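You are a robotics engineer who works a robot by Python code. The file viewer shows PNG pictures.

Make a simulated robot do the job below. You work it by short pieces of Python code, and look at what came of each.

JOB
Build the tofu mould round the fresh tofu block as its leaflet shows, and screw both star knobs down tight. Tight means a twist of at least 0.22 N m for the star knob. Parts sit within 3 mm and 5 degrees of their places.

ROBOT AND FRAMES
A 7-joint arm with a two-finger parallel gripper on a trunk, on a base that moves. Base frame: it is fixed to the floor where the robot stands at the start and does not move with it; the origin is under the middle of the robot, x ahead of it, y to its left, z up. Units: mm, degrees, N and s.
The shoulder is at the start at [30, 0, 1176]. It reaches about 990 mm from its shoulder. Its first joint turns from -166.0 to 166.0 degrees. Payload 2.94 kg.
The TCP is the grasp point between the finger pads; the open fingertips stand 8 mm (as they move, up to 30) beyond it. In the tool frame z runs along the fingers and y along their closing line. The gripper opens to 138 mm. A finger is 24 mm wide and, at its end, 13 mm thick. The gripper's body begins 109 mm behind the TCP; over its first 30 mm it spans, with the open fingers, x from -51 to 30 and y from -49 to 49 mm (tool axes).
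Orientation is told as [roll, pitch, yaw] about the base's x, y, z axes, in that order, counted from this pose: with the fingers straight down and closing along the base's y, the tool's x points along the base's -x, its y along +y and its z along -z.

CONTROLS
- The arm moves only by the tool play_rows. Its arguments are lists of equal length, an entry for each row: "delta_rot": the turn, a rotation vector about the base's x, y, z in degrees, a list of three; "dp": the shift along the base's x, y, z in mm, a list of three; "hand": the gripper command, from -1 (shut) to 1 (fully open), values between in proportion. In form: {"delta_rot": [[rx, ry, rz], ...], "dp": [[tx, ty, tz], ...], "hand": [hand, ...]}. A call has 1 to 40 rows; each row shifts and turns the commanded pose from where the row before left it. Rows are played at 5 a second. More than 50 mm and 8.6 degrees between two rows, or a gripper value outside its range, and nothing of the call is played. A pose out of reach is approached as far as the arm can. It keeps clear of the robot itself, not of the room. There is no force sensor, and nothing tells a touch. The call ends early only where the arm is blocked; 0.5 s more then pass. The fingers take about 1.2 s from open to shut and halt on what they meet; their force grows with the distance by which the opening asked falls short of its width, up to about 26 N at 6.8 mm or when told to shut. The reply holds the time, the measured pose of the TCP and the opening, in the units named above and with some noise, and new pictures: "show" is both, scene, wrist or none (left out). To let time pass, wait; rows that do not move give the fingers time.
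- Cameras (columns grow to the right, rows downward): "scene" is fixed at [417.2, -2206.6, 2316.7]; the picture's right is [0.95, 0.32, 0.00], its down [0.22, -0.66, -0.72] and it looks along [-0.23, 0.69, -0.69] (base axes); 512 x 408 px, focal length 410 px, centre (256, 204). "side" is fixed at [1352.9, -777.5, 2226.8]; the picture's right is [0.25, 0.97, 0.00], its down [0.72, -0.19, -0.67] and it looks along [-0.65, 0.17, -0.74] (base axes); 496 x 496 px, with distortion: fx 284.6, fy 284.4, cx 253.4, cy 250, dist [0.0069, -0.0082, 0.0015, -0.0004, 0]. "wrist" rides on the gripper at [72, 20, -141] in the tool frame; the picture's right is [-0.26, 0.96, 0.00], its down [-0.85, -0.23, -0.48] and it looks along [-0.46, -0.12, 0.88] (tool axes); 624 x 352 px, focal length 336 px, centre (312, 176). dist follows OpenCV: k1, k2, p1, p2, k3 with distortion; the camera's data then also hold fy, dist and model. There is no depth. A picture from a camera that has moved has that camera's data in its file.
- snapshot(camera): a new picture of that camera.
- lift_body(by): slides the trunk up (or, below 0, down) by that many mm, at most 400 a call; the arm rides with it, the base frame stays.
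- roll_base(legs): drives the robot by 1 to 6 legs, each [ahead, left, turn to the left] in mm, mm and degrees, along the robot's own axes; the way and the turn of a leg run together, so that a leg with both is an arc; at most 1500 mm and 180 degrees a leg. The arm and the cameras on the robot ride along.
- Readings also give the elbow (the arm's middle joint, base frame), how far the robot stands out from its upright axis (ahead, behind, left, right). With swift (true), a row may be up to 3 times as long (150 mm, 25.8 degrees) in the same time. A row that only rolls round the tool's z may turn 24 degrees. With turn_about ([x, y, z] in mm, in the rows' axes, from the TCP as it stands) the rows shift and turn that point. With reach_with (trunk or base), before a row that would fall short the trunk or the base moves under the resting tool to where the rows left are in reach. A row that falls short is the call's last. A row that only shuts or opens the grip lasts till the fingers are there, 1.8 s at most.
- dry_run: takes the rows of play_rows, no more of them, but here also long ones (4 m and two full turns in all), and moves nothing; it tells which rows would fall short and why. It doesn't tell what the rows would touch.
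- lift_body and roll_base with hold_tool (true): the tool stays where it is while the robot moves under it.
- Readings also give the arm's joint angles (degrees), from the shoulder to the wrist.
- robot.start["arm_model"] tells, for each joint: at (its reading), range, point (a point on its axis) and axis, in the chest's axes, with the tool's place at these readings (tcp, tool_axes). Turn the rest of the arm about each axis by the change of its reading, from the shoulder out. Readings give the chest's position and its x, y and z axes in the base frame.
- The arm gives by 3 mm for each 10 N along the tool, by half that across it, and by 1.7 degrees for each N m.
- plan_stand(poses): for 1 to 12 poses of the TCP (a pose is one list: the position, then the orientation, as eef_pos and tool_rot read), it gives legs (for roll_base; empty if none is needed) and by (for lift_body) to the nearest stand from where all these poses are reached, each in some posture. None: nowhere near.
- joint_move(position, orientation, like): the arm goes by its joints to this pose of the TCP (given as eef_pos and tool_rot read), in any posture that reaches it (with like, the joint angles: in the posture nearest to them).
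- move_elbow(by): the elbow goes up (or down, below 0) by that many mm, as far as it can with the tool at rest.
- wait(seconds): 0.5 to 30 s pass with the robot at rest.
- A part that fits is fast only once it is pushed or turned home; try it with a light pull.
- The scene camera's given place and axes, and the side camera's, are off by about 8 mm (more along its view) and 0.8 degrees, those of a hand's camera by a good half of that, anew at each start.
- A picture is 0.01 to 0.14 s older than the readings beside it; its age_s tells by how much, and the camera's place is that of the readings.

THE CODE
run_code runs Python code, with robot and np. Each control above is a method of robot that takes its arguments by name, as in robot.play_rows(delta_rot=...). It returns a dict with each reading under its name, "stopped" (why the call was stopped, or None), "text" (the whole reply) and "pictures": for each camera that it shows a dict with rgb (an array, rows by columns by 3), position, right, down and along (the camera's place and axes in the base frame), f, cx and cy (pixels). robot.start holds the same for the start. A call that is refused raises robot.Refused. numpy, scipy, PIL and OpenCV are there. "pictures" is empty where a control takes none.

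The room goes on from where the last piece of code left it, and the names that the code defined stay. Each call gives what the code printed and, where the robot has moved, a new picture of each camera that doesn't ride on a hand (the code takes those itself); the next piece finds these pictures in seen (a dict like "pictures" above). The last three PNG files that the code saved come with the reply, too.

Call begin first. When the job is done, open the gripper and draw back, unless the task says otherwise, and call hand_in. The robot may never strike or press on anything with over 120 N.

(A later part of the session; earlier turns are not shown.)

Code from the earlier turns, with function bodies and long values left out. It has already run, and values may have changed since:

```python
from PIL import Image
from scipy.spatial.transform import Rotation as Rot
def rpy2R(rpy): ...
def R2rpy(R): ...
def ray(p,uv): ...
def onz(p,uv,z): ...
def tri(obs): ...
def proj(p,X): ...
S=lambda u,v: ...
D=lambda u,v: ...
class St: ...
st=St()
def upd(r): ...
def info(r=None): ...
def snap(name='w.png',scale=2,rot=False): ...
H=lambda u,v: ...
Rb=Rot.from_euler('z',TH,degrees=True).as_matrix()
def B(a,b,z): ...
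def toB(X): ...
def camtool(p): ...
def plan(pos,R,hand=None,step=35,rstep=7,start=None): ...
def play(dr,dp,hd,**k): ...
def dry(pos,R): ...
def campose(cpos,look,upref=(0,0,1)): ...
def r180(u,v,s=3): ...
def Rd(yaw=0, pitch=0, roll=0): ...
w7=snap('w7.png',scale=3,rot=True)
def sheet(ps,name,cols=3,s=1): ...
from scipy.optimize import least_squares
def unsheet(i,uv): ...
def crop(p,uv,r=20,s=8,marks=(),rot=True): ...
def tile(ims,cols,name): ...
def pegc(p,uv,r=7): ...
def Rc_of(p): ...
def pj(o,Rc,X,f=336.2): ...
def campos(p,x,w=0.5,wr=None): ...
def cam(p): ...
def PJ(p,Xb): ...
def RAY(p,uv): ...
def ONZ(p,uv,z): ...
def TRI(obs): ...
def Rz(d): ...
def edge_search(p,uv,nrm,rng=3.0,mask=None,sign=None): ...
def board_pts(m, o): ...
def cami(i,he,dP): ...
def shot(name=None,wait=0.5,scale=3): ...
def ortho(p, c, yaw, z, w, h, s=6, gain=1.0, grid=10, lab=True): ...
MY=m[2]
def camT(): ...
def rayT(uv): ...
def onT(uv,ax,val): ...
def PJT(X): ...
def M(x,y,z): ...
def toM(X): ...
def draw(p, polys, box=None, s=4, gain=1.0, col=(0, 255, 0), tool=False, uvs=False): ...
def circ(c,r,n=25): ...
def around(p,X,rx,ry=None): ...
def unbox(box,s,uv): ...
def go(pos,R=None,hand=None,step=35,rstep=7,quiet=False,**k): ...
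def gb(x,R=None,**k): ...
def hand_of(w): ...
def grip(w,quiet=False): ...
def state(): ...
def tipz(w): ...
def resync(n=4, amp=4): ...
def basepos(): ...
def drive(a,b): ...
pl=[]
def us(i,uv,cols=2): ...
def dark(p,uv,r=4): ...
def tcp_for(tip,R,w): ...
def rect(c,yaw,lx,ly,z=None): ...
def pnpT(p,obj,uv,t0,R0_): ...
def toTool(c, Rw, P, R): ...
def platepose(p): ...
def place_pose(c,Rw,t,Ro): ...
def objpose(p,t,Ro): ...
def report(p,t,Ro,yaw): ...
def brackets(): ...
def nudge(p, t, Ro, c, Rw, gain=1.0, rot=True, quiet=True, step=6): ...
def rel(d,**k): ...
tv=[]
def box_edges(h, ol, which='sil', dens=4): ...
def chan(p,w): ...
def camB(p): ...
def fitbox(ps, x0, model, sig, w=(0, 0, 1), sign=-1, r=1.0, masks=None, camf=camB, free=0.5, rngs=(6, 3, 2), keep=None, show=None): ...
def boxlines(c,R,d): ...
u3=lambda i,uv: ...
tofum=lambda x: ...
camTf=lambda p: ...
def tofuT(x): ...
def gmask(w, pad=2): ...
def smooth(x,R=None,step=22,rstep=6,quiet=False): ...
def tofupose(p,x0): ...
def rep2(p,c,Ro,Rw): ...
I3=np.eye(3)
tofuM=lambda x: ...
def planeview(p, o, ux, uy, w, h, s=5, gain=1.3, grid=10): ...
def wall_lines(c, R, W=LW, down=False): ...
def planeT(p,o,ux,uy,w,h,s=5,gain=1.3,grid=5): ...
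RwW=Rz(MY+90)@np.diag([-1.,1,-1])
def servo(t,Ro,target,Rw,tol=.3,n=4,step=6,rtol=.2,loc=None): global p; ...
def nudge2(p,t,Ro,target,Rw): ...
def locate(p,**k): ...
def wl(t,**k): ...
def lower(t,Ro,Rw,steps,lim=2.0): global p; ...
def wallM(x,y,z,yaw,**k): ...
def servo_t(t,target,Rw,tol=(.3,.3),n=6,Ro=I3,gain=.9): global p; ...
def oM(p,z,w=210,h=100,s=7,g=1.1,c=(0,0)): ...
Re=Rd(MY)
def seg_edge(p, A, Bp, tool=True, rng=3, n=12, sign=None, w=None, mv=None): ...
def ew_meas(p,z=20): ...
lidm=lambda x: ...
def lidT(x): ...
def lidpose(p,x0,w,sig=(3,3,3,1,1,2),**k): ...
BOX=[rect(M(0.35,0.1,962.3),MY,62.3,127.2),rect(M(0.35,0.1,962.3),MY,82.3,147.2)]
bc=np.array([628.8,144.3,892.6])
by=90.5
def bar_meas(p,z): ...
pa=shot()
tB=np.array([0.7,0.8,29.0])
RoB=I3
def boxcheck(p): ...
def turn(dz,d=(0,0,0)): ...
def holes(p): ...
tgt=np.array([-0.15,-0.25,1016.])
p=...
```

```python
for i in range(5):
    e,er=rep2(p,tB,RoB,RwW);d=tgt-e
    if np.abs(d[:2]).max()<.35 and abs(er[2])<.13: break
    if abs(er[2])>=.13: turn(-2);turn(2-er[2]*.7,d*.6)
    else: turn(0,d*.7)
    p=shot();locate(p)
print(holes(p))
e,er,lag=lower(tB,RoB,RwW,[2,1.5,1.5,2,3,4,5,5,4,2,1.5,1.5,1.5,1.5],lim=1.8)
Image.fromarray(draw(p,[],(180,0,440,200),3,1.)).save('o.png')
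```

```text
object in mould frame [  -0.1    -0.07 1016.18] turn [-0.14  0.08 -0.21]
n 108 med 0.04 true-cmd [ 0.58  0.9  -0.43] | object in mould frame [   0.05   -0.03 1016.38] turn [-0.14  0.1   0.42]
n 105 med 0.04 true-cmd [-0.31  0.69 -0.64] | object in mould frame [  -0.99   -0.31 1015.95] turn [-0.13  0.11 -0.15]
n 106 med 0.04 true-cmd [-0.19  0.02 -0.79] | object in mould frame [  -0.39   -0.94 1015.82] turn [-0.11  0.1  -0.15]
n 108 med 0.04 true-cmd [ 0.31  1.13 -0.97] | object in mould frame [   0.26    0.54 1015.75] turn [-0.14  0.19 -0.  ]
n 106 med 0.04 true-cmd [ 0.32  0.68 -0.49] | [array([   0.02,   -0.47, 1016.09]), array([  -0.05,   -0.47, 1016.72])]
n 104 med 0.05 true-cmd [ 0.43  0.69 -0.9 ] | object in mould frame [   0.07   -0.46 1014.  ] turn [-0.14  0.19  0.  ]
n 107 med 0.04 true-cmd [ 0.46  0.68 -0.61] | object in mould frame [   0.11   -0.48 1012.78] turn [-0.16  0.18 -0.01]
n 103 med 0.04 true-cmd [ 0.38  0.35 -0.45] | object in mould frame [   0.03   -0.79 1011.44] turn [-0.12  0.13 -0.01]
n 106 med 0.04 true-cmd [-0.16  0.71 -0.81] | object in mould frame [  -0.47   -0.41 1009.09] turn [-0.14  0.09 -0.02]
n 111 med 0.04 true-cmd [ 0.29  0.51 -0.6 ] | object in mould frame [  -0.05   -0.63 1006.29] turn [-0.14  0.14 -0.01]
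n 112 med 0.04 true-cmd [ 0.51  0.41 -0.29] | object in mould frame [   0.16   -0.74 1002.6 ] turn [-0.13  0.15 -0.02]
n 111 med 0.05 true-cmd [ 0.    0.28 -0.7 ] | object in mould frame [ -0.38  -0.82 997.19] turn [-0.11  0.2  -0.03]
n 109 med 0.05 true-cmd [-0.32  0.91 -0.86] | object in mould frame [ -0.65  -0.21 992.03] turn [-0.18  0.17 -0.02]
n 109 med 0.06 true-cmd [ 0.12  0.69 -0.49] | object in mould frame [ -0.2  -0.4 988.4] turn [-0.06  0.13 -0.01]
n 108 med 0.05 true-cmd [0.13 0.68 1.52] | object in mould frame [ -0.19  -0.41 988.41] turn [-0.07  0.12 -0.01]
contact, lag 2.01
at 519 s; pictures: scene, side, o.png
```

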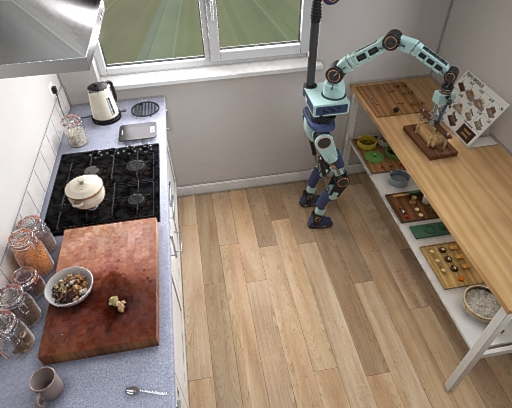

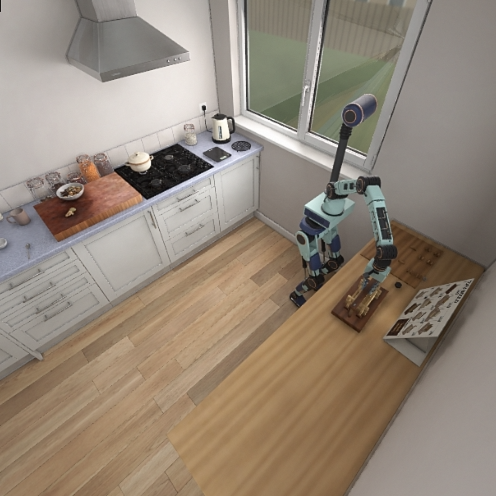

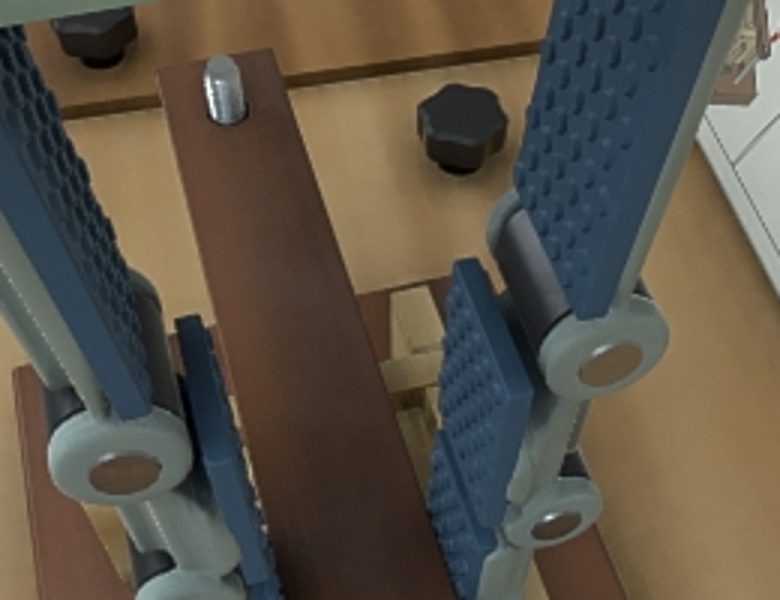

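```python
rel((0,0,1.6))
grip(48)
rel((0,0,40),step=15)
gb(M(0,0,1090))
gb((520,-339,1090),Rd(MY+15,0),hand=1)
gb((470,-339,1040),Rd(MY+15,-25))
p=shot();locate(p);print()
a1=planeview(p,M(-15,0,960),Rz(MY)@[0,-1,0],(0,0,1),320,130,4,1.1)
Image.fromarray(a1).save('o2.png')
gb((470,-300,1090),Rd(15,0))
gb((470,60,1050),Rd(15,0))
w1v=[];w2v=[]
for x,R in [((440,150,960),Rd(15,0)),((455,120,950),Rd(90,0))]:
    gb(x,R);w1v.append(shot())
gb((600,100,1000),Rd(50,0))
for x,R in [((740,79,965),Rd(15,-5)),((785,40,965),Rd(90,0)),((775,79,970),Rd(15,3))]:
    t=dry(B(*x),R)
    if 'every' not in t: print(x,t);continue
    gb(x,R);w2v.append(shot())
X1=ONZ(w7,r180(631,842),871);X2=np.array([787,79,869.8]);print(X1)
tile([draw(q,[],around(q,X1,45),4,1.3) for q in w1v]+[draw(q,[],around(q,X2,45),4,1.6) for q in w2v],5,'o.png')
```

```text
grip asked 48 is 47.4 err [-0.22 -1.54 -1.89]
to [ 611.96 -338.9  1090.  ] err [ 1.45 -0.21 -0.4 ] rot [-0.28  0.16 -0.04] g 47.4 q [34.7, 40.9, -4.7, 65.2, 3.1, 74.0, -132.2]
to [ 520. -339. 1090.] err [-0.88 -0.66  0.1 ] rot [-0.22  0.35 -0.22] g 138.2 q [27.6, 30.4, -22.4, 85.4, 11.8, 66.7, -69.8]
to [ 470. -339. 1040.] err [ 0.64 -0.66  0.4 ] rot [-0.24  0.13  0.1 ] g 138.2 q [49.7, 24.6, -12.8, 106.9, 39.3, 51.2, -105.2]
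n 98 med 0.06 true-cmd [ 0.22 -0.26  0.13] | 
to [ 470. -300. 1090.] err [ 0.26 -2.18 -1.  ] rot [-0.22  0.05 -0.1 ] g 138.2 q [26.8, 20.5, -21.3, 100.1, 8.2, 60.8, -65.6]
to [ 470.   60. 1050.] err [-1.54 -0.33 -1.4 ] rot [-0.12  0.07 -0.1 ] g 138.2 q [-7.0, 4.3, -1.7, 128.2, 0.0, 47.5, -9.5]
to [440. 150. 960.] err [-0.26 -1.47 -0.8 ] rot [-0.12  0.07 -0.1 ] g 138.2 q [-17.7, 14.9, 3.8, 134.1, -2.1, 31.1, 8.4]
to [455. 120. 950.] err [ 0.65 -0.52 -1.4 ] rot [-0.1 -0.   0.2] g 138.2 q [1.5, 17.9, 18.7, 133.7, -11.5, 29.9, -63.5]
to [ 600.  100. 1000.] err [-0.03 -0.49 -2.3 ] rot [-0.01  0.14 -0.1 ] g 138.2 q [-3.1, 27.4, 6.7, 105.0, -4.2, 48.0, -37.9]
to [740.  79. 965.] err [-0.37 -0.43 -0.2 ] rot [ 0.14  0.24 -0.38] g 138.2 q [-5.0, 45.8, -1.4, 78.1, 2.4, 51.6, -11.7]
to [785.  40. 965.] err [ 0.59 -1.65 -1.1 ] rot [-0.1  0.2 -0.1] g 138.2 q [5.6, 58.0, 14.3, 55.6, -13.1, 67.8, -82.7]
to [775.  79. 970.] err [ 0.85 -0.27  0.  ] rot [-0.24  0.14 -0.39] g 138.2 q [-4.7, 58.4, -0.2, 52.4, -0.4, 72.3, -9.6]
[445.67 154.46 871.  ]
at 545 s; pictures: scene, side, o2.png, o.png
```

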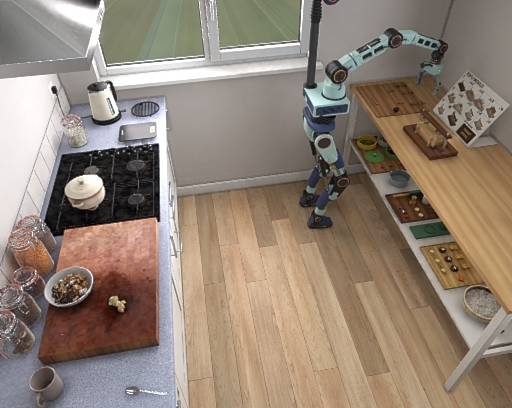

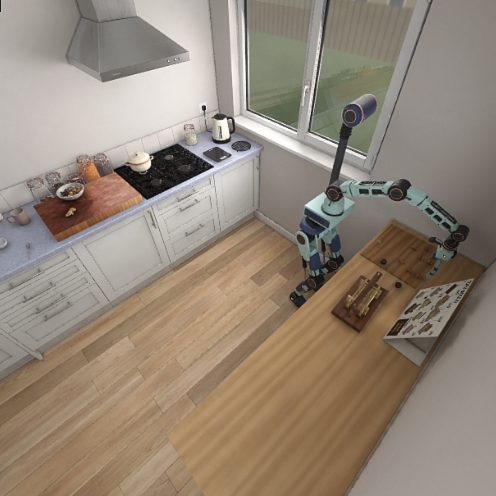

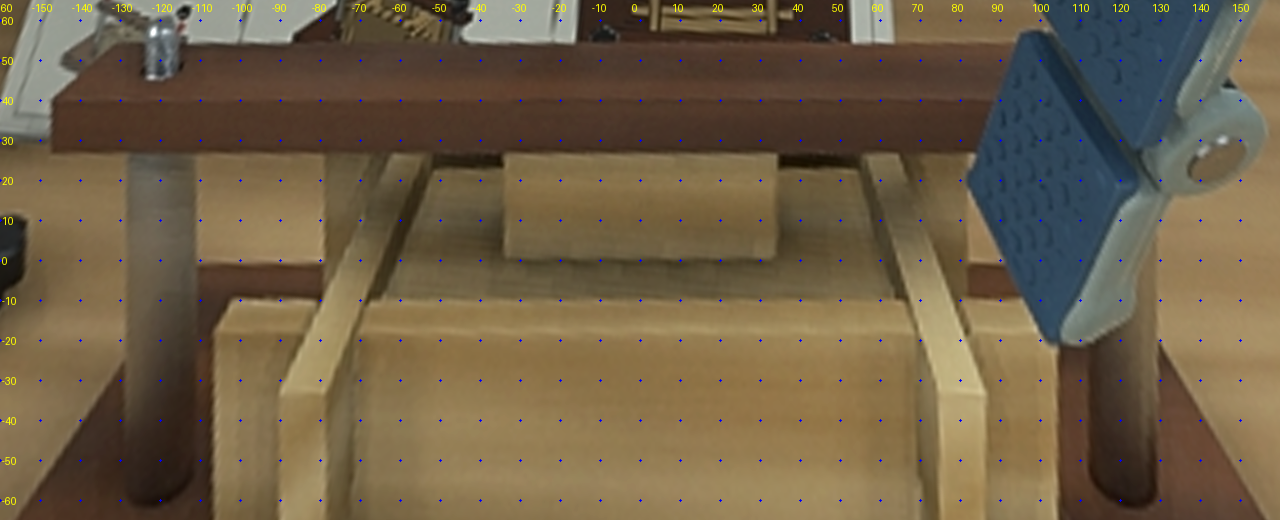

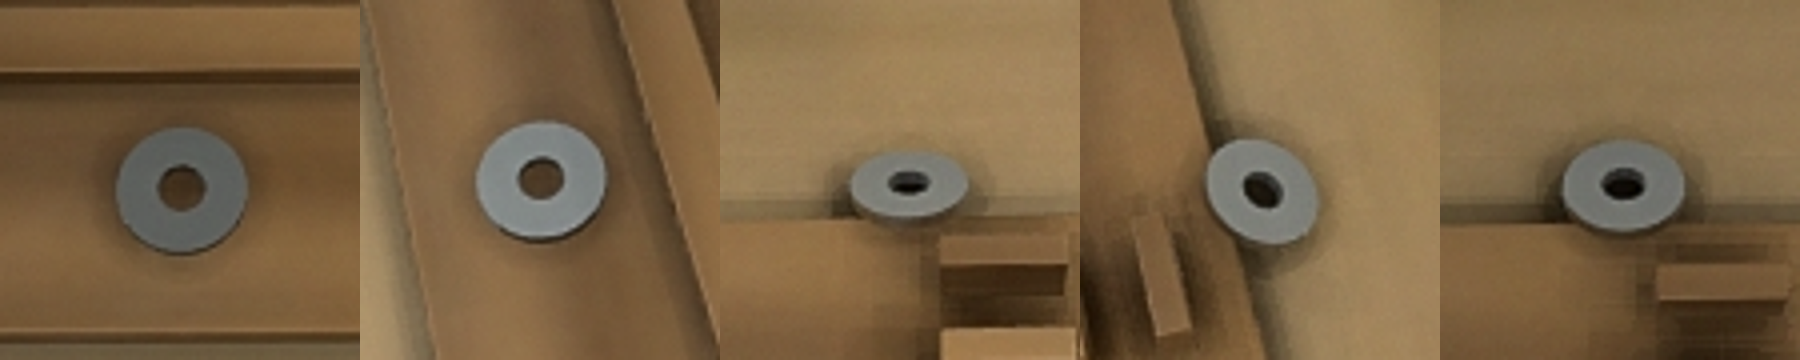

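```python
def fitcirc(ps,x0,sig,radii,camf=camB,w=(-1,0,1),masks=None,free=.4,rngs=(5,3,2),signs=(-1,1),keep=None,rsig=.5):
    # x = centre(3), tilt rx, ry (deg), then the radii
    x0=np.r_[x0,radii].astype(float);x=x0.copy();nx=len(x);sig=np.r_[sig,[rsig]*len(radii)];dv=np.zeros((len(ps),3))
    Q=[chan(p,np.array(w)*2) for p in ps];cams=[camf(p) for p in ps];th=np.linspace(0,2*np.pi,36,endpoint=False)
    U=np.stack([np.cos(th),np.sin(th),0*th],1);Tn=np.stack([-np.sin(th),np.cos(th),0*th],1)
    def pts(x,k,V=U): return x[:3]+(V*x[5+k])@Rot.from_rotvec([x[3],x[4],0],degrees=True).as_matrix().T
    for rng in rngs:
        obs=[]
        for i,p in enumerate(ps):
            o,Rc=cams[i];o=o+dv[i]
            for k in range(len(radii)):
                uv=pj(o,Rc,pts(x,k));t=pj(o,Rc,pts(x,k,U+.01*Tn))-uv;t/=np.linalg.norm(t,axis=1)[:,None];n=np.stack([-t[:,1],t[:,0]],1)
                n*=np.sign(((uv-pj(o,Rc,x[:3]))*n).sum(1))[:,None]
                e,ok,g=edge_search(Q[i],uv,n,rng,masks[i] if masks is not None else None,signs[k])
                v=o-x[:3];v[2]=0;v/=np.linalg.norm(v)+1e-9
                if keep is None: ok&=(U@v*(1 if k==0 else -1)<.25)   # edges not bordered by a visible side wall
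                else: ok&=keep(U,v,k)
                obs.append((i,k,ok,e,n))
        def f(y):
            dd=y[nx:].reshape(-1,3);rr=np.concatenate([(((pj(cams[i][0]+dd[i],cams[i][1],pts(y,k))-e)*n).sum(1))[ok]/.3 for i,k,ok,e,n in obs])
            return np.r_[np.sign(rr)*np.sqrt(np.log1p(rr*rr)),(y[:nx]-x0)/sig,y[nx:]/free]
        s=least_squares(f,np.r_[x,dv.ravel()]);x=s.x[:nx];dv=s.x[nx:].reshape(-1,3)
    print('circle',x,'sd',np.sqrt(np.diag(np.linalg.inv(s.jac.T@s.jac)))[:nx],'n',sum(o[2].sum() for o in obs),'med',round(float(np.median(np.abs(s.fun[:-len(s.x)])))*.3,2))
    return x
def circ3(x,r): return x[:3]+(circ((0,0,0),r,37))@Rot.from_rotvec([x[3],x[4],0],degrees=True).as_matrix().T
xw1=fitcirc(w1v+[tv[0],w7],[445.7,154.5,872,0,0],[3,3,3,.1,.1],[12,4.5])
xw2=fitcirc(w2v+[pl[2],pl[1]],[787,79,869.8,0,22],[3,3,3,5,8],[12,4.5])
tile([draw(q,[circ3(xw1,r) for r in xw1[5:]],around(q,X1,25),7,1.3) for q in w1v]+[draw(q,[circ3(xw2,r) for r in xw2[5:]],around(q,X2,25),7,1.6) for q in w2v],5,'o.png')
print('tray edge',seg_edge(w2v[1],(777,95,869.5),(777,130,869.5),tool=False,mv=(1,0,0),rng=6),seg_edge(w2v[2],(777,95,869.5),(777,130,869.5),tool=False,mv=(1,0,0),rng=6))
```

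```text
circle [445.04 154.45 870.95  -0.    -0.01  12.07   3.9 ] sd [0.23 0.22 0.59 0.1  0.1  0.05 0.04] n 166 med 0.06
circle [787.42  78.12 867.2   -0.13  24.4   12.09   3.28] sd [0.25 0.19 0.57 0.55 0.59 0.06 0.09] n 169 med 0.14
tray edge (1.76, 0.08, 12) (1.4, 0.09, 12)
at 545 s; pictures: o.png
```

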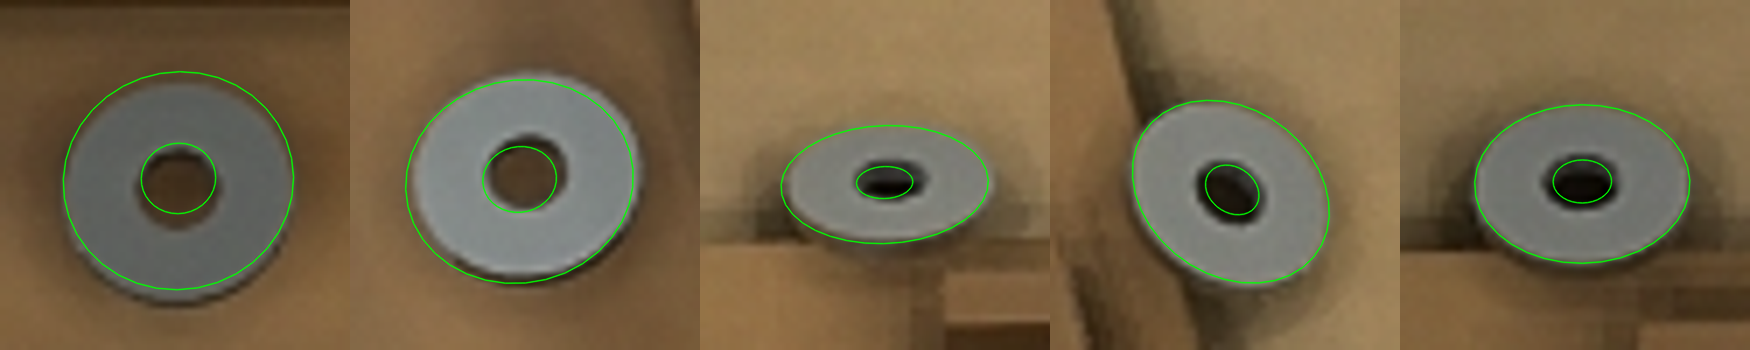

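```python
gb((700,100,1020),Rd(0,0),hand=hand_of(38))
gb((445,154.5,990),Rd(0))
gb((445,154.5,930),step=15);resync()
gb((445,154.5,908),step=8)
def washT(p,x0,w,sig=(3,3,3,.1,.1),**k): return fitcirc([p],x0,sig,[12.03],camf=camTf,masks=[gmask(w,1)],free=.001,rsig=.02,**k)
p=shot();x=washT(p,[0,0,36.5,0,0],38,rngs=(7,4,2))
Image.fromarray(draw(p,[circ3(x,12),circ3(x,4.4)],(230,120,390,260),6,1.3,tool=True)).save('o.png')
```

```text
to [ 700.  100. 1020.] err [ 0.39 -0.02  0.1 ] rot [-0.3  0.  -0.3] g 38.2 q [-9.2, 39.1, -3.1, 80.2, 2.0, 60.8, 6.3]
to [445.  154.5 990. ] err [-0.25  0.17 -0.6 ] rot [-0.3  0.1 -0.2] g 38.2 q [-22.2, 11.4, -0.3, 131.8, -0.2, 36.9, 22.5]
to [445.  154.5 930. ] err [-0.86  0.51 -1.2 ] rot [-0.3  0.2 -0.2] g 38.2 q [-22.1, 20.3, -0.2, 133.6, -0.2, 26.3, 22.4]
resync [-0.93  0.04  0.06] [-0.3  0.2 -0.2] sd [0.69 0.25 0.45]
to [445.  154.5 908. ] err [ 0.36 -0.17 -0.8 ] rot [-0.  0. -0.] g 38.2 q [-22.0, 24.0, -0.2, 133.7, -0.2, 22.5, 22.3]
circle [ 0.57  0.79 34.32  0.   -0.   12.03] sd [0.53 0.12 1.02 0.1  0.1  0.02] n 21 med 0.05
at 553 s; pictures: scene, side, o.png
```

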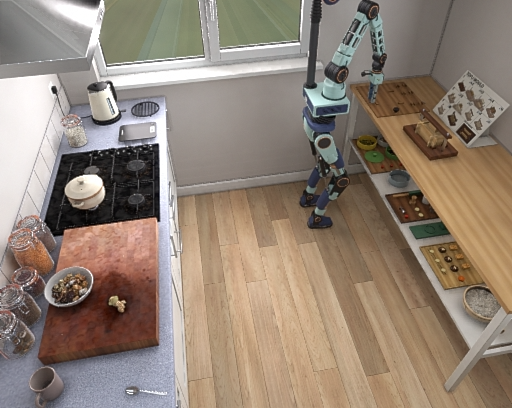

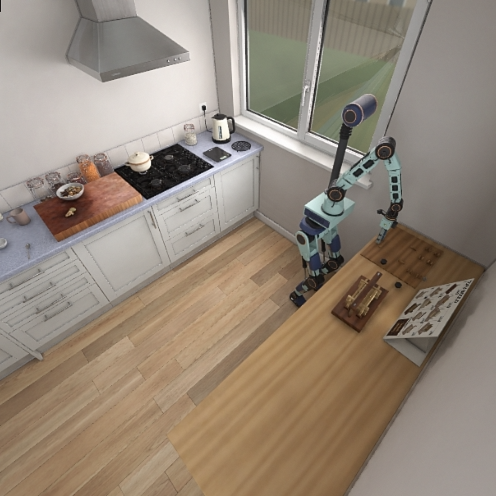

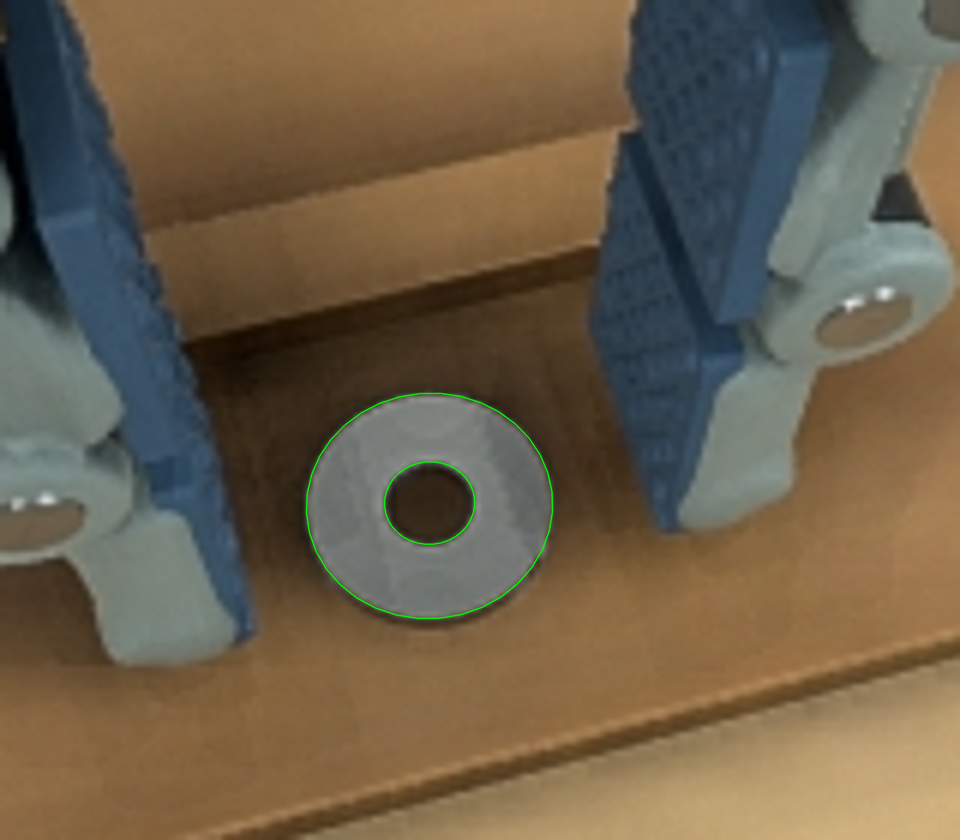

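```python
grip(31)
def touch(steps,lim=0.9):
    # lower until the readings stop following; returns the lag
    hist=[]
    for dz in steps:
        rel((0,0,-dz),step=2);upd(robot.wait(seconds=.5));e1,e2=state();zc=toB(st.cpos)[2];hist.append((zc,zc+e1[2],zc+e2[2]));print(np.round(hist[-1],2),end=' ')
        if len(hist)>=3 and all(abs(hist[-1][k]-hist[-3][k])<.3 for k in (1,2)): print('contact');return (hist[-1][1]+hist[-1][2])/2-zc
    print('no contact');return None
lag=touch([4,2,1,1,1,1,1,1,1,1]);print(lag)
p=shot();x=washT(p,[0.5,0.8,27,0,0],31,rngs=(7,4,2))
```

```text
grip asked 31 is 31.3 err [ 0.23 -0.2  -0.5 ]
[904.   903.8  903.74] [902.   901.5  900.82] [901.   901.   900.09] [900.   900.6  900.23] [899.   898.   897.97] [898.   895.7  898.43] [897.   895.6  898.35] [896.   895.6  897.42] [895.   895.5  897.44] [894.   895.5  897.46] contact
2.478172171471215
circle [ 0.57  0.78 24.54  0.   -0.   12.03] sd [0.51 0.12 0.93 0.1  0.1  0.02] n 21 med 0.1
at 564 s; pictures: scene, side
```

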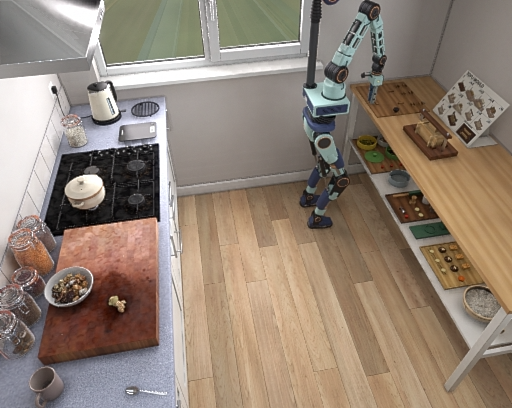

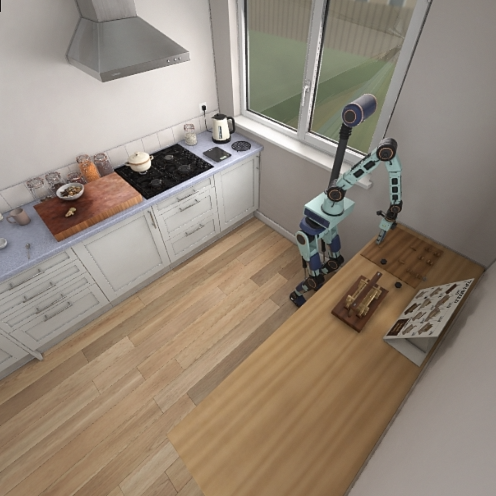

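```python
rel((0,0,3.2),step=2)
grip(27);grip(17)
p=shot();x=washT(p,[0.5,0.8,25,0,0],24,rngs=(4,2))
smooth(toB(st.cpos)+[0,0,20],step=6)
p=shot();x=washT(p,x[:5],24,rngs=(4,2),sig=(3,3,3,5,5));print(st.last['grip_width'])
Image.fromarray(draw(p,[circ3(x,12),circ3(x,4.4)],(250,130,370,240),7,1.3,tool=True)).save('o.png')
```

```text
grip asked 27 is 26.9 err [-0.27 -0.27 -1.8 ]
grip asked 17 is 22.7 err [-0.44 -0.18 -2.  ]
circle [-0.03  0.91 24.85 -0.   -0.   12.03] sd [1.37 0.29 2.49 0.1  0.1  0.02] n 10 med 0.11
to [445.  154.5 917.2] err [-0.09 -0.37 -0.6 ] g 22.7 q [-21.7, 22.5, 0.0, 133.8, 0.0, 23.7, 22.1]
circle [-0.38  0.86 26.06 -0.25 -3.34 12.03] sd [1.46 0.5  2.51 4.78 4.4  0.02] n 11 med 0.08
22.7
at 569 s; pictures: scene, side, o.png
```

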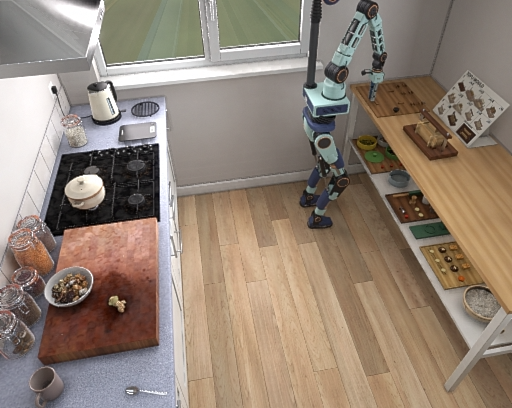

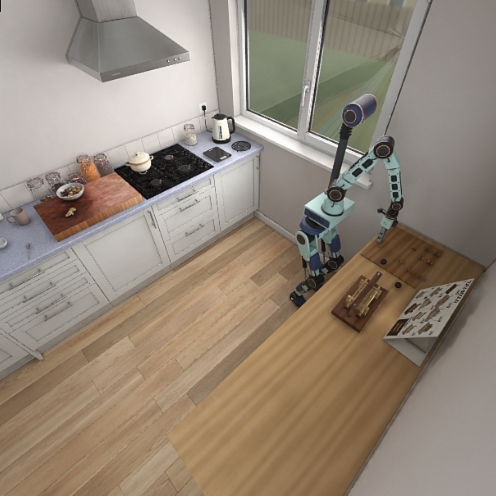

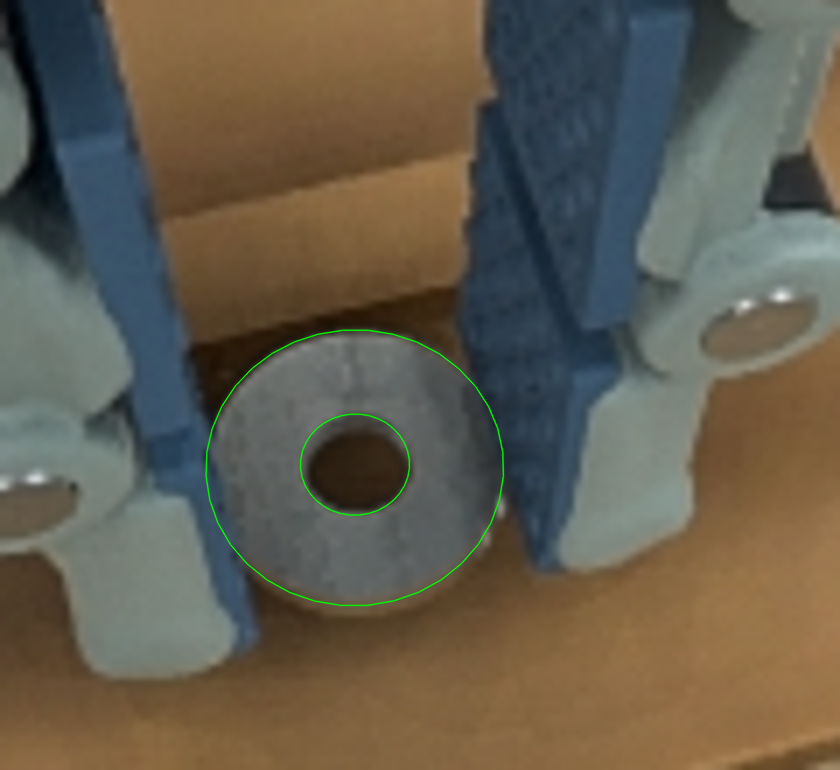

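```python
tWs=np.array([-0.4,0.85,29.0]);RwE=Rz(MY)@np.diag([-1.,1,-1])
smooth((470,120,1000),step=20)
smooth((560,-100,1095),step=25)
smooth(M(0,126.6-.85,1095),Re,step=25)
p=shot();locate(p);rep2(p,tWs,I3,RwE)
def studlines(sy): return [circ(M(.1,sy*126.65,1012.5),3.4),circ(M(.1,sy*126.65,1000),4.9)]
a1=draw(p,studlines(1),around(p,M(0,126.6,1012),30),8)
nudge(p,tWs,I3,M(0.1,126.65,1022),RwE);p=shot();locate(p)
e,er,ok=servo_t(tWs,(0.1,126.65,1015),RwE,tol=(.3,.3),gain=.7)
a2=draw(p,studlines(1),around(p,M(0,126.6,1012),30),8)
a3=draw(p,[],around(p,M(0,126.6,1012),30),8)
tile([a1,a2,a3],3,'o.png')
```

```text
to [ 470.  120. 1000.] err [0.58 0.   0.8 ] g 22.7 q [-15.8, 11.6, -1.0, 129.1, 0.4, 39.2, 14.9]
to [ 560. -100. 1095.] err [ 1.44 -0.15 -0.3 ] g 22.7 q [7.0, 16.1, -11.2, 104.2, 3.2, 60.1, -19.1]
to [ 604.69 -213.36 1095.  ] err [ 2.    0.32 -1.2 ] g 22.7 q [18.5, 28.8, -12.1, 85.4, 6.6, 66.6, -34.9]
n 84 med 0.02 true-cmd [ 1.29  0.05 -1.25] | object in mould frame [   1.76  126.65 1064.75] turn [ 0.14 -0.15  0.02]
n 69 med 0.03 true-cmd [ 1.42  0.01 -0.33] | object in mould frame [   0.28  126.72 1022.92] turn [ 0.22 -0.09 -0.02]
n 73 med 0.03 true-cmd [ 1.43  0.2  -0.8 ] | object in mould frame [   0.12  126.83 1014.53] turn [ 0.2  -0.1  -0.01]
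at 580 s; pictures: scene, side, o.png
```

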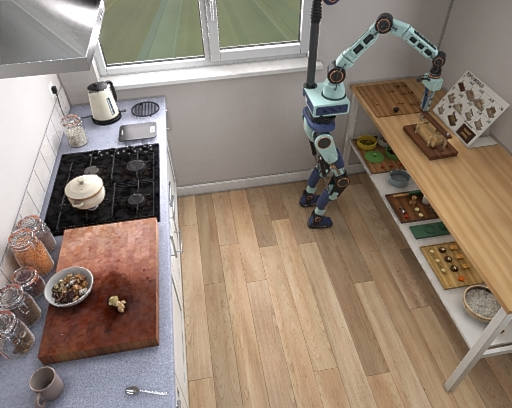

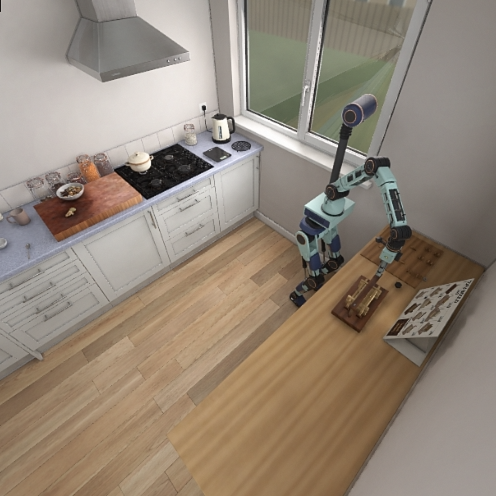

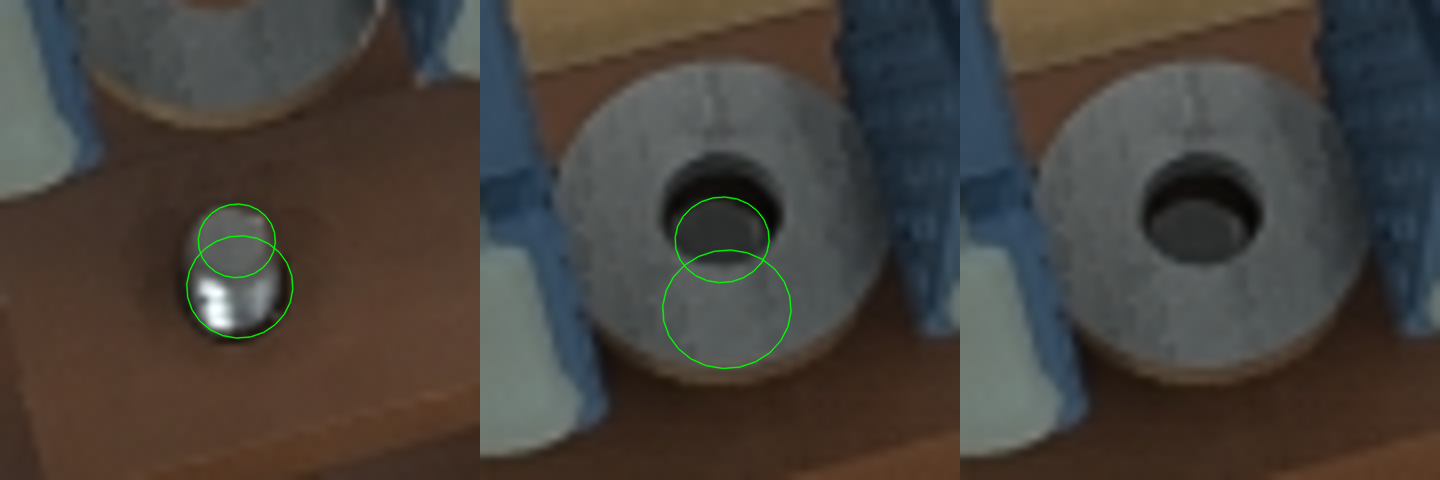

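```python
ims=[]
e,er,lag=lower(tWs,I3,RwE,[1.5,1.5,1.5,1.5],lim=1.5);ims.append(draw(p,[],around(p,M(0,126.6,1010),30),6))
if lag<1.5:
    e,er,lag=lower(tWs,I3,RwE,[3,3,1.5,1.5,1,1,1],lim=1.3);ims.append(draw(p,[],around(p,M(0,126.6,1005),30),6))
tile(ims,3,'o.png')
```

```text
n 68 med 0.05 true-cmd [ 1.22  0.25 -0.08] | object in mould frame [  -0.08  126.9  1013.75] turn [ 0.22 -0.12  0.  ]
n 60 med 0.04 true-cmd [ 1.39  0.11 -0.2 ] | object in mould frame [   0.08  126.75 1012.14] turn [ 0.21 -0.11  0.01]
n 51 med 0.03 true-cmd [ 1.3   0.02 -0.75] | object in mould frame [   0.01  126.67 1010.08] turn [ 0.23 -0.16 -0.01]
n 39 med 0.03 true-cmd [ 0.83  0.34 -0.47] | object in mould frame [  -0.45  127.01 1008.86] turn [ 0.21 -0.14  0.01]
n 28 med 0.05 true-cmd [0.94 0.04 0.  ] | object in mould frame [  -0.35  126.77 1006.34] turn [ 0.34 -0.15 -0.  ]
n 26 med 0.07 true-cmd [ 1.03  0.23 -0.59] | object in mould frame [  -0.28  126.89 1002.74] turn [ 0.22 -0.08 -0.04]
n 23 med 0.08 true-cmd [ 0.72  0.2  -0.35] | object in mould frame [  -0.56  126.88 1001.48] turn [ 0.22 -0.16 -0.07]
n 25 med 0.08 true-cmd [ 0.91  0.11 -0.13] | object in mould frame [  -0.37  126.75 1000.21] turn [ 0.16 -0.16 -0.04]
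n 24 med 0.06 true-cmd [0.99 0.09 0.84] | object in mould frame [  -0.3   126.7  1000.18] turn [ 0.12 -0.14 -0.01]
contact, lag 1.32
at 590 s; pictures: scene, side, o.png
```

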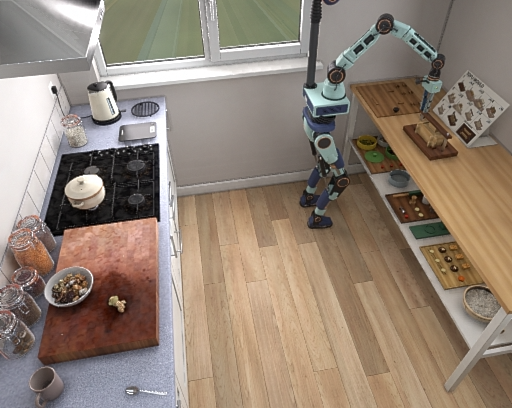

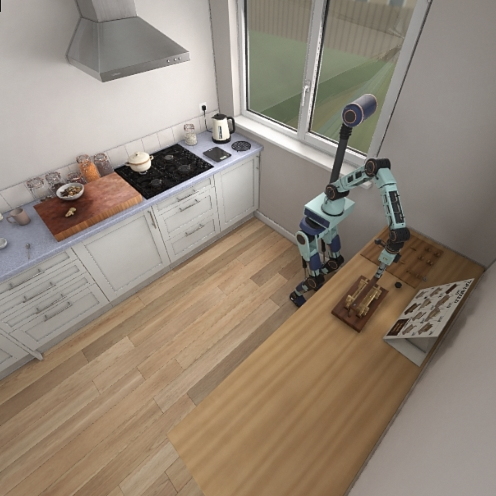

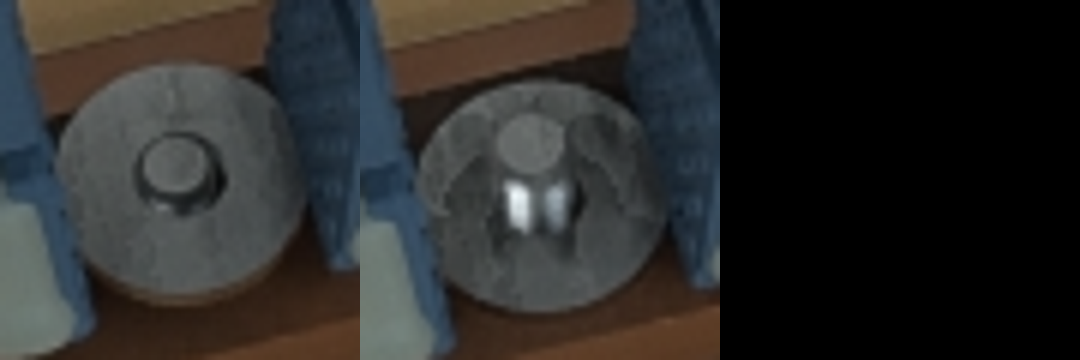

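```python
rel((0,0,0.8))
grip(36)
rel((0,0,45),step=15)
p=shot();a1=draw(p,[],around(p,M(0,126.6,1005),30),6)
gb((650,-80,1070),Rd(0))
gb((792.5,78.1,980),Rd(0))
gb((792.5,78.1,925),step=15);resync()
gb((792.5,78.1-.8,905),step=8)
p=shot()
x=washT(p,[5.1,0.8,37.8,0,24.4],36,rngs=(7,4,2),sig=(3,3,1,2,3))
print('tray edge in tool x',seg_edge(p,(14,28,37),(14,50,37),mv=(1,0,0),rng=6))
tile([a1,draw(p,[circ3(x,12),circ3(x,4.4)],(230,120,390,260),5,1.5,tool=True)],2,'o.png')
```

```text
grip asked 36 is 34.1 err [ 0.46 -0.39  0.17]
to [ 650.  -80. 1070.] err [ 2.65  1.67 -0.5 ] rot [0.2 0.  0.3] g 35.4 q [3.4, 29.8, -11.7, 87.9, 6.7, 63.0, -16.6]
to [792.5  78.1 980. ] err [ 1.99  0.02 -0.8 ] rot [ 0.3 -0.1  0.3] g 35.4 q [-7.6, 58.7, -8.4, 50.6, 7.9, 71.0, 0.6]
to [792.5  78.1 925. ] err [ 1.82 -0.69  0.3 ] rot [ 0.3 -0.1  0.3] g 35.4 q [-7.4, 62.4, -7.9, 52.6, 8.0, 65.3, 0.3]
resync [ 0.34 -0.94 -1.2 ] [ 0.3 -0.1  0.3] sd [0.95 0.36 0.58]
to [792.5  77.3 905. ] err [1.49 1.78 0.9 ] rot [-0.  0. -0.] g 35.4 q [-7.5, 63.9, -7.7, 52.9, 8.0, 63.5, 0.4]
circle [ 4.85 -0.56 37.61  0.42 23.14 12.03] sd [0.45 0.13 0.77 0.95 1.54 0.02] n 21 med 0.09
tray edge in tool x (0.34, 0.04, 12)
at 603 s; pictures: scene, side, o.png
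```

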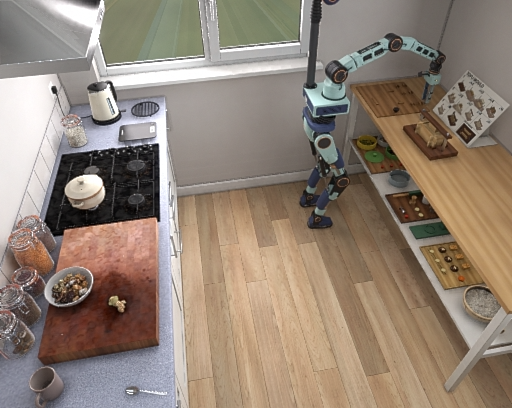

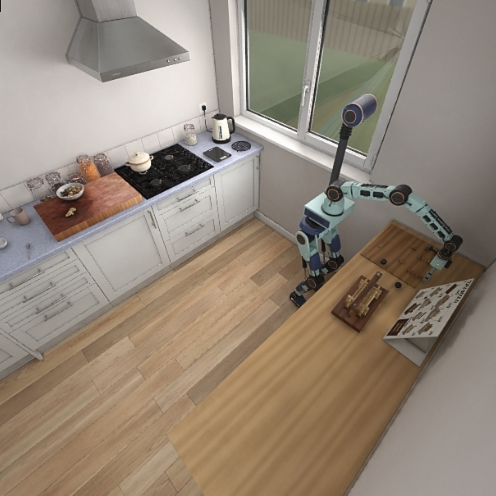

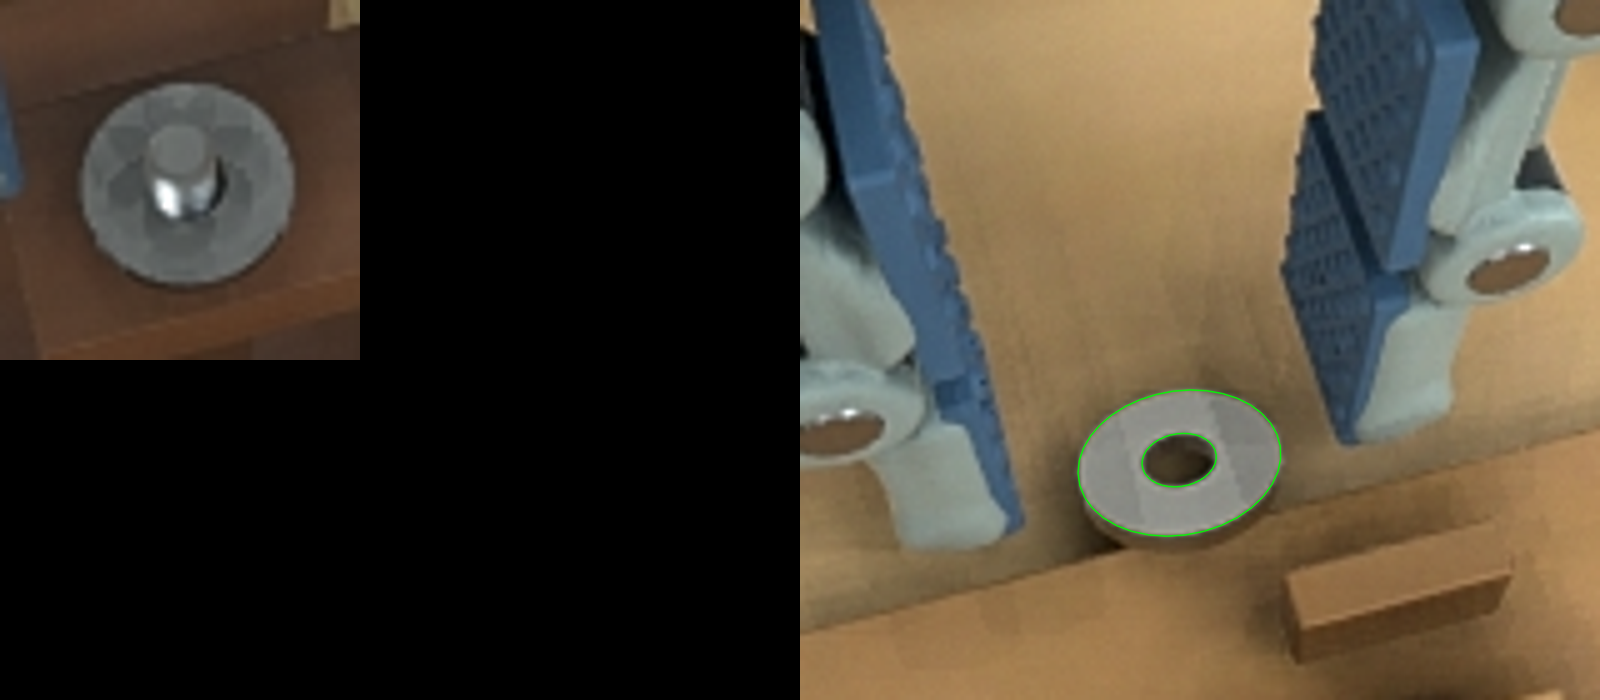

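```python
rel((0,-1.4,-13.3),step=4)
p=shot();x=washT(p,[4.9,0.8,24.3,0,24],36,rngs=(5,3,2),sig=(3,3,1,2,3))
grip(28);grip(18)
smooth(toB(st.cpos)+[0,0,25],step=6)
p=shot();x=washT(p,x[:5],24,rngs=(4,2),sig=(3,3,1,2,8));print(st.last['grip_width'])
a1=draw(p,[circ3(x,12),circ3(x,4.4)],(250,130,370,240),5,1.3,tool=True)
Image.fromarray(a1).save('o.png')
```

```text
circle [ 5.72  1.57 23.36  0.28 23.22 12.04] sd [0.51 0.13 0.79 0.97 1.6  0.02] n 21 med 0.15
grip asked 28 is 27.7 err [ 1.62 -0.09 -0.4 ]
grip asked 18 is 23.5 err [ 1.62 -0.09 -0.3 ]
to [792.5  75.9 916.7] err [ 1.25 -0.34  0.8 ] g 23.5 q [-7.3, 63.0, -7.6, 52.7, 7.9, 64.6, 0.3]
circle [ 6.52  1.05 23.45  0.73 20.5  12.03] sd [0.73 0.36 0.98 1.9  3.29 0.02] n 11 med 0.03
23.5
at 609 s; pictures: scene, side, o.png
```

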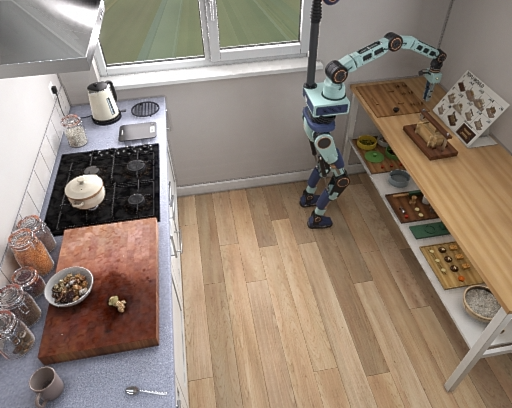

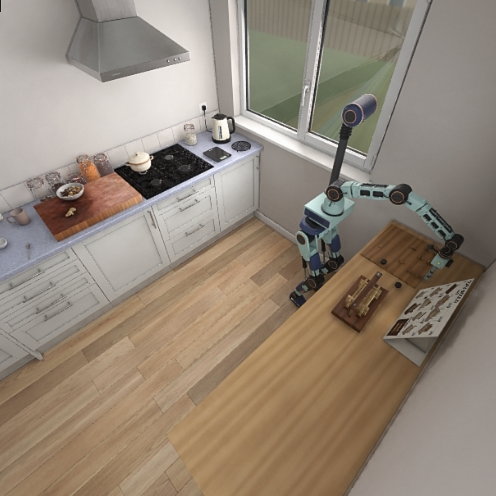

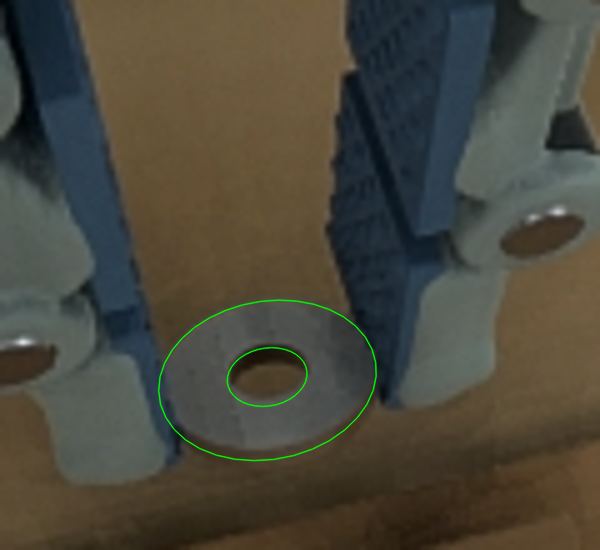

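```python
smooth((780,76,960),step=15)
smooth((556,150,950),step=25)
smooth((556,150,915),step=10);resync()
gb((556,150,903),step=4);gb((556,150,899.3),step=2)
grip(27.5);upd(robot.wait(seconds=.5));grip(36)
rel((0,0,6),step=3)
p=shot();x=washT(p,[6.5,0.8,34,0,0],36,rngs=(9,5,2),sig=(4,3,1,2,3))
Image.fromarray(draw(p,[circ3(x,12),circ3(x,4.4)],(230,120,390,260),4,1.3,tool=True)).save('o.png')
```

```text
to [780.  76. 960.] err [-0.3  -0.43  0.9 ] g 23.5 q [-7.7, 57.0, -7.8, 57.3, 7.5, 66.0, 0.3]
to [556. 150. 950.] err [-1.18 -1.57  0.7 ] g 23.5 q [-23.3, 28.7, -9.2, 113.4, 7.6, 38.5, 9.1]
to [556. 150. 915.] err [ 1.78  0.67 -1.2 ] g 23.5 q [-22.4, 33.1, -8.1, 113.7, 8.6, 33.8, 8.3]
resync [0.39 0.68 0.61] [ 0.1  0.3 -0. ] sd [0.7  0.6  0.94]
to [556. 150. 903.] err [-0.47 -1.74 -0.6 ] rot [0. 0. 0.] g 23.5 q [-21.9, 34.6, -7.7, 113.9, 8.9, 32.1, 7.9]
to [556.  150.  899.3] err [-1.1  -0.82  0.7 ] rot [ 0.  -0.1  0. ] g 23.5 q [-21.8, 34.9, -7.6, 113.9, 9.0, 31.8, 7.9]
grip asked 27.5 is 27.5 err [ 0.83 -1.66 -0.2 ]
grip asked 36 is 36.6 err [ 0.83 -1.66 -0.1 ]
circle [ 7.09  0.54 33.32  0.89 -0.39 12.03] sd [0.43 0.12 0.75 1.47 2.38 0.02] n 21 med 0.06
at 622 s; pictures: scene, side, o.png
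```

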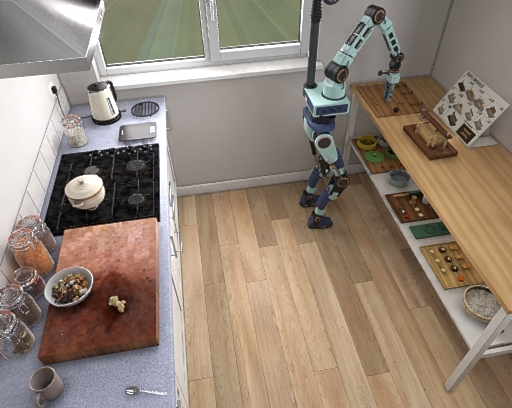

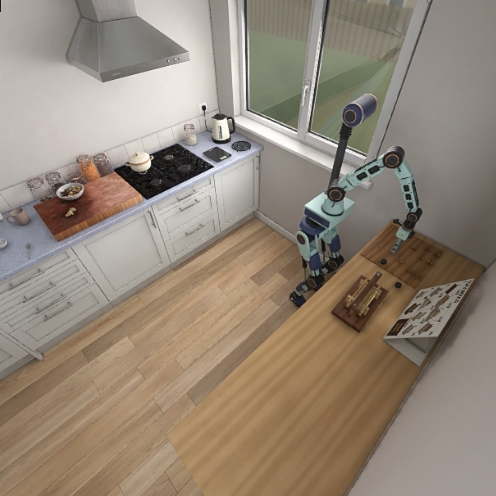

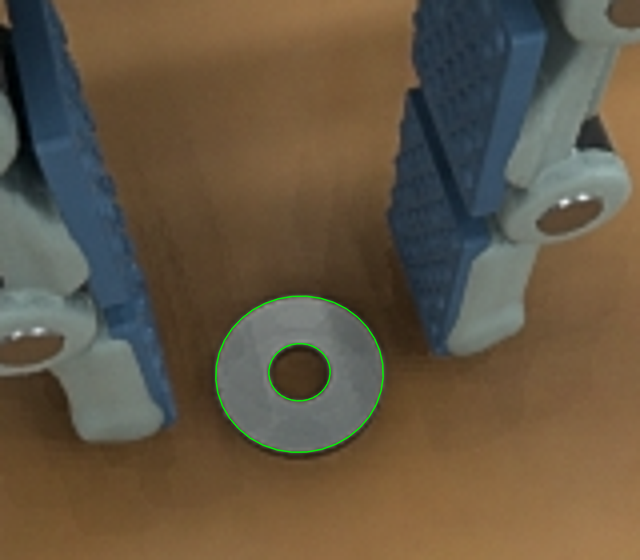

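```python
rel((-6.8,-0.2,0),step=4);grip(31)
lag=touch([4,2,1,1,1,1,1,1,1]);print(lag)
rel((0,0,lag+0.5),step=2)
p=shot();x=washT(p,[0,0.8,26,0,0],31,rngs=(6,4,2),sig=(3,3,.3,.1,.1))
grip(27);grip(17)
smooth(toB(st.cpos)+[0,0,20],step=6)
p=shot();x=washT(p,[x[0],.8,26,0,0],24,rngs=(4,2),sig=(3,3,.1,.1,.1));print(st.last['grip_width'])
a0=draw(p,[circ3(x,12),circ3(x,4.4)],(280,150,340,210),8,1.3,tool=True)
tWs=np.array([x[0],x[1],29.0])
smooth((556,120,1000),step=20)
smooth((560,-100,1095),step=25)
smooth(M(0,-126.6-.85,1095),Re,step=25)
p=shot();locate(p);rep2(p,tWs,I3,RwE)
a1=draw(p,studlines(-1),around(p,M(0,-126.6,1012),30),8)
tile([a0,a1],2,'o.png')
```

```text
grip asked 31 is 31.6 err [-1.6   0.46  0.2 ]
[901.3  900.   899.23] [899.3  897.5  897.63] [898.3  897.8  897.68] [897.3  897.8  897.62] contact
0.40802909569720214
circle [ 0.47  0.52 25.9   0.    0.   12.04] sd [0.17 0.07 0.29 0.1  0.1  0.02] n 21 med 0.11
grip asked 27 is 27.6 err [-0.23  0.04 -0.61]
grip asked 17 is 22.7 err [-0.36  0.   -0.61]
to [549.2  149.8  918.21] err [ 0.18 -0.87 -0.71] g 22.7 q [-22.8, 31.9, -8.2, 115.3, 8.2, 33.3, 8.8]
circle [ 0.28  0.79 26.    0.   -0.   12.03] sd [0.09 0.13 0.1  0.1  0.1  0.02] n 11 med 0.06
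22.7
to [ 556.  120. 1000.] err [-0.86 -0.91 -0.7 ] g 22.7 q [-20.3, 22.3, -10.2, 113.4, 5.7, 44.7, 6.7]
to [ 560. -100. 1095.] err [ 0.69 -0.88 -1.3 ] g 22.7 q [2.1, 16.4, -17.4, 104.4, 5.8, 60.1, -21.8]
to [ 619.33 -466.13 1095.  ] err [-2.17  9.01 -0.2 ] g 22.7 q [42.7, 67.3, -17.2, 15.3, 16.2, 97.7, -49.9]
n 89 med 0.03 true-cmd [-1.83  8.54 -0.68] | object in mould frame [  -1.42 -118.08 1065.31] turn [-0.11 -0.37 -0.39]
at 640 s; pictures: scene, side, o.png
```

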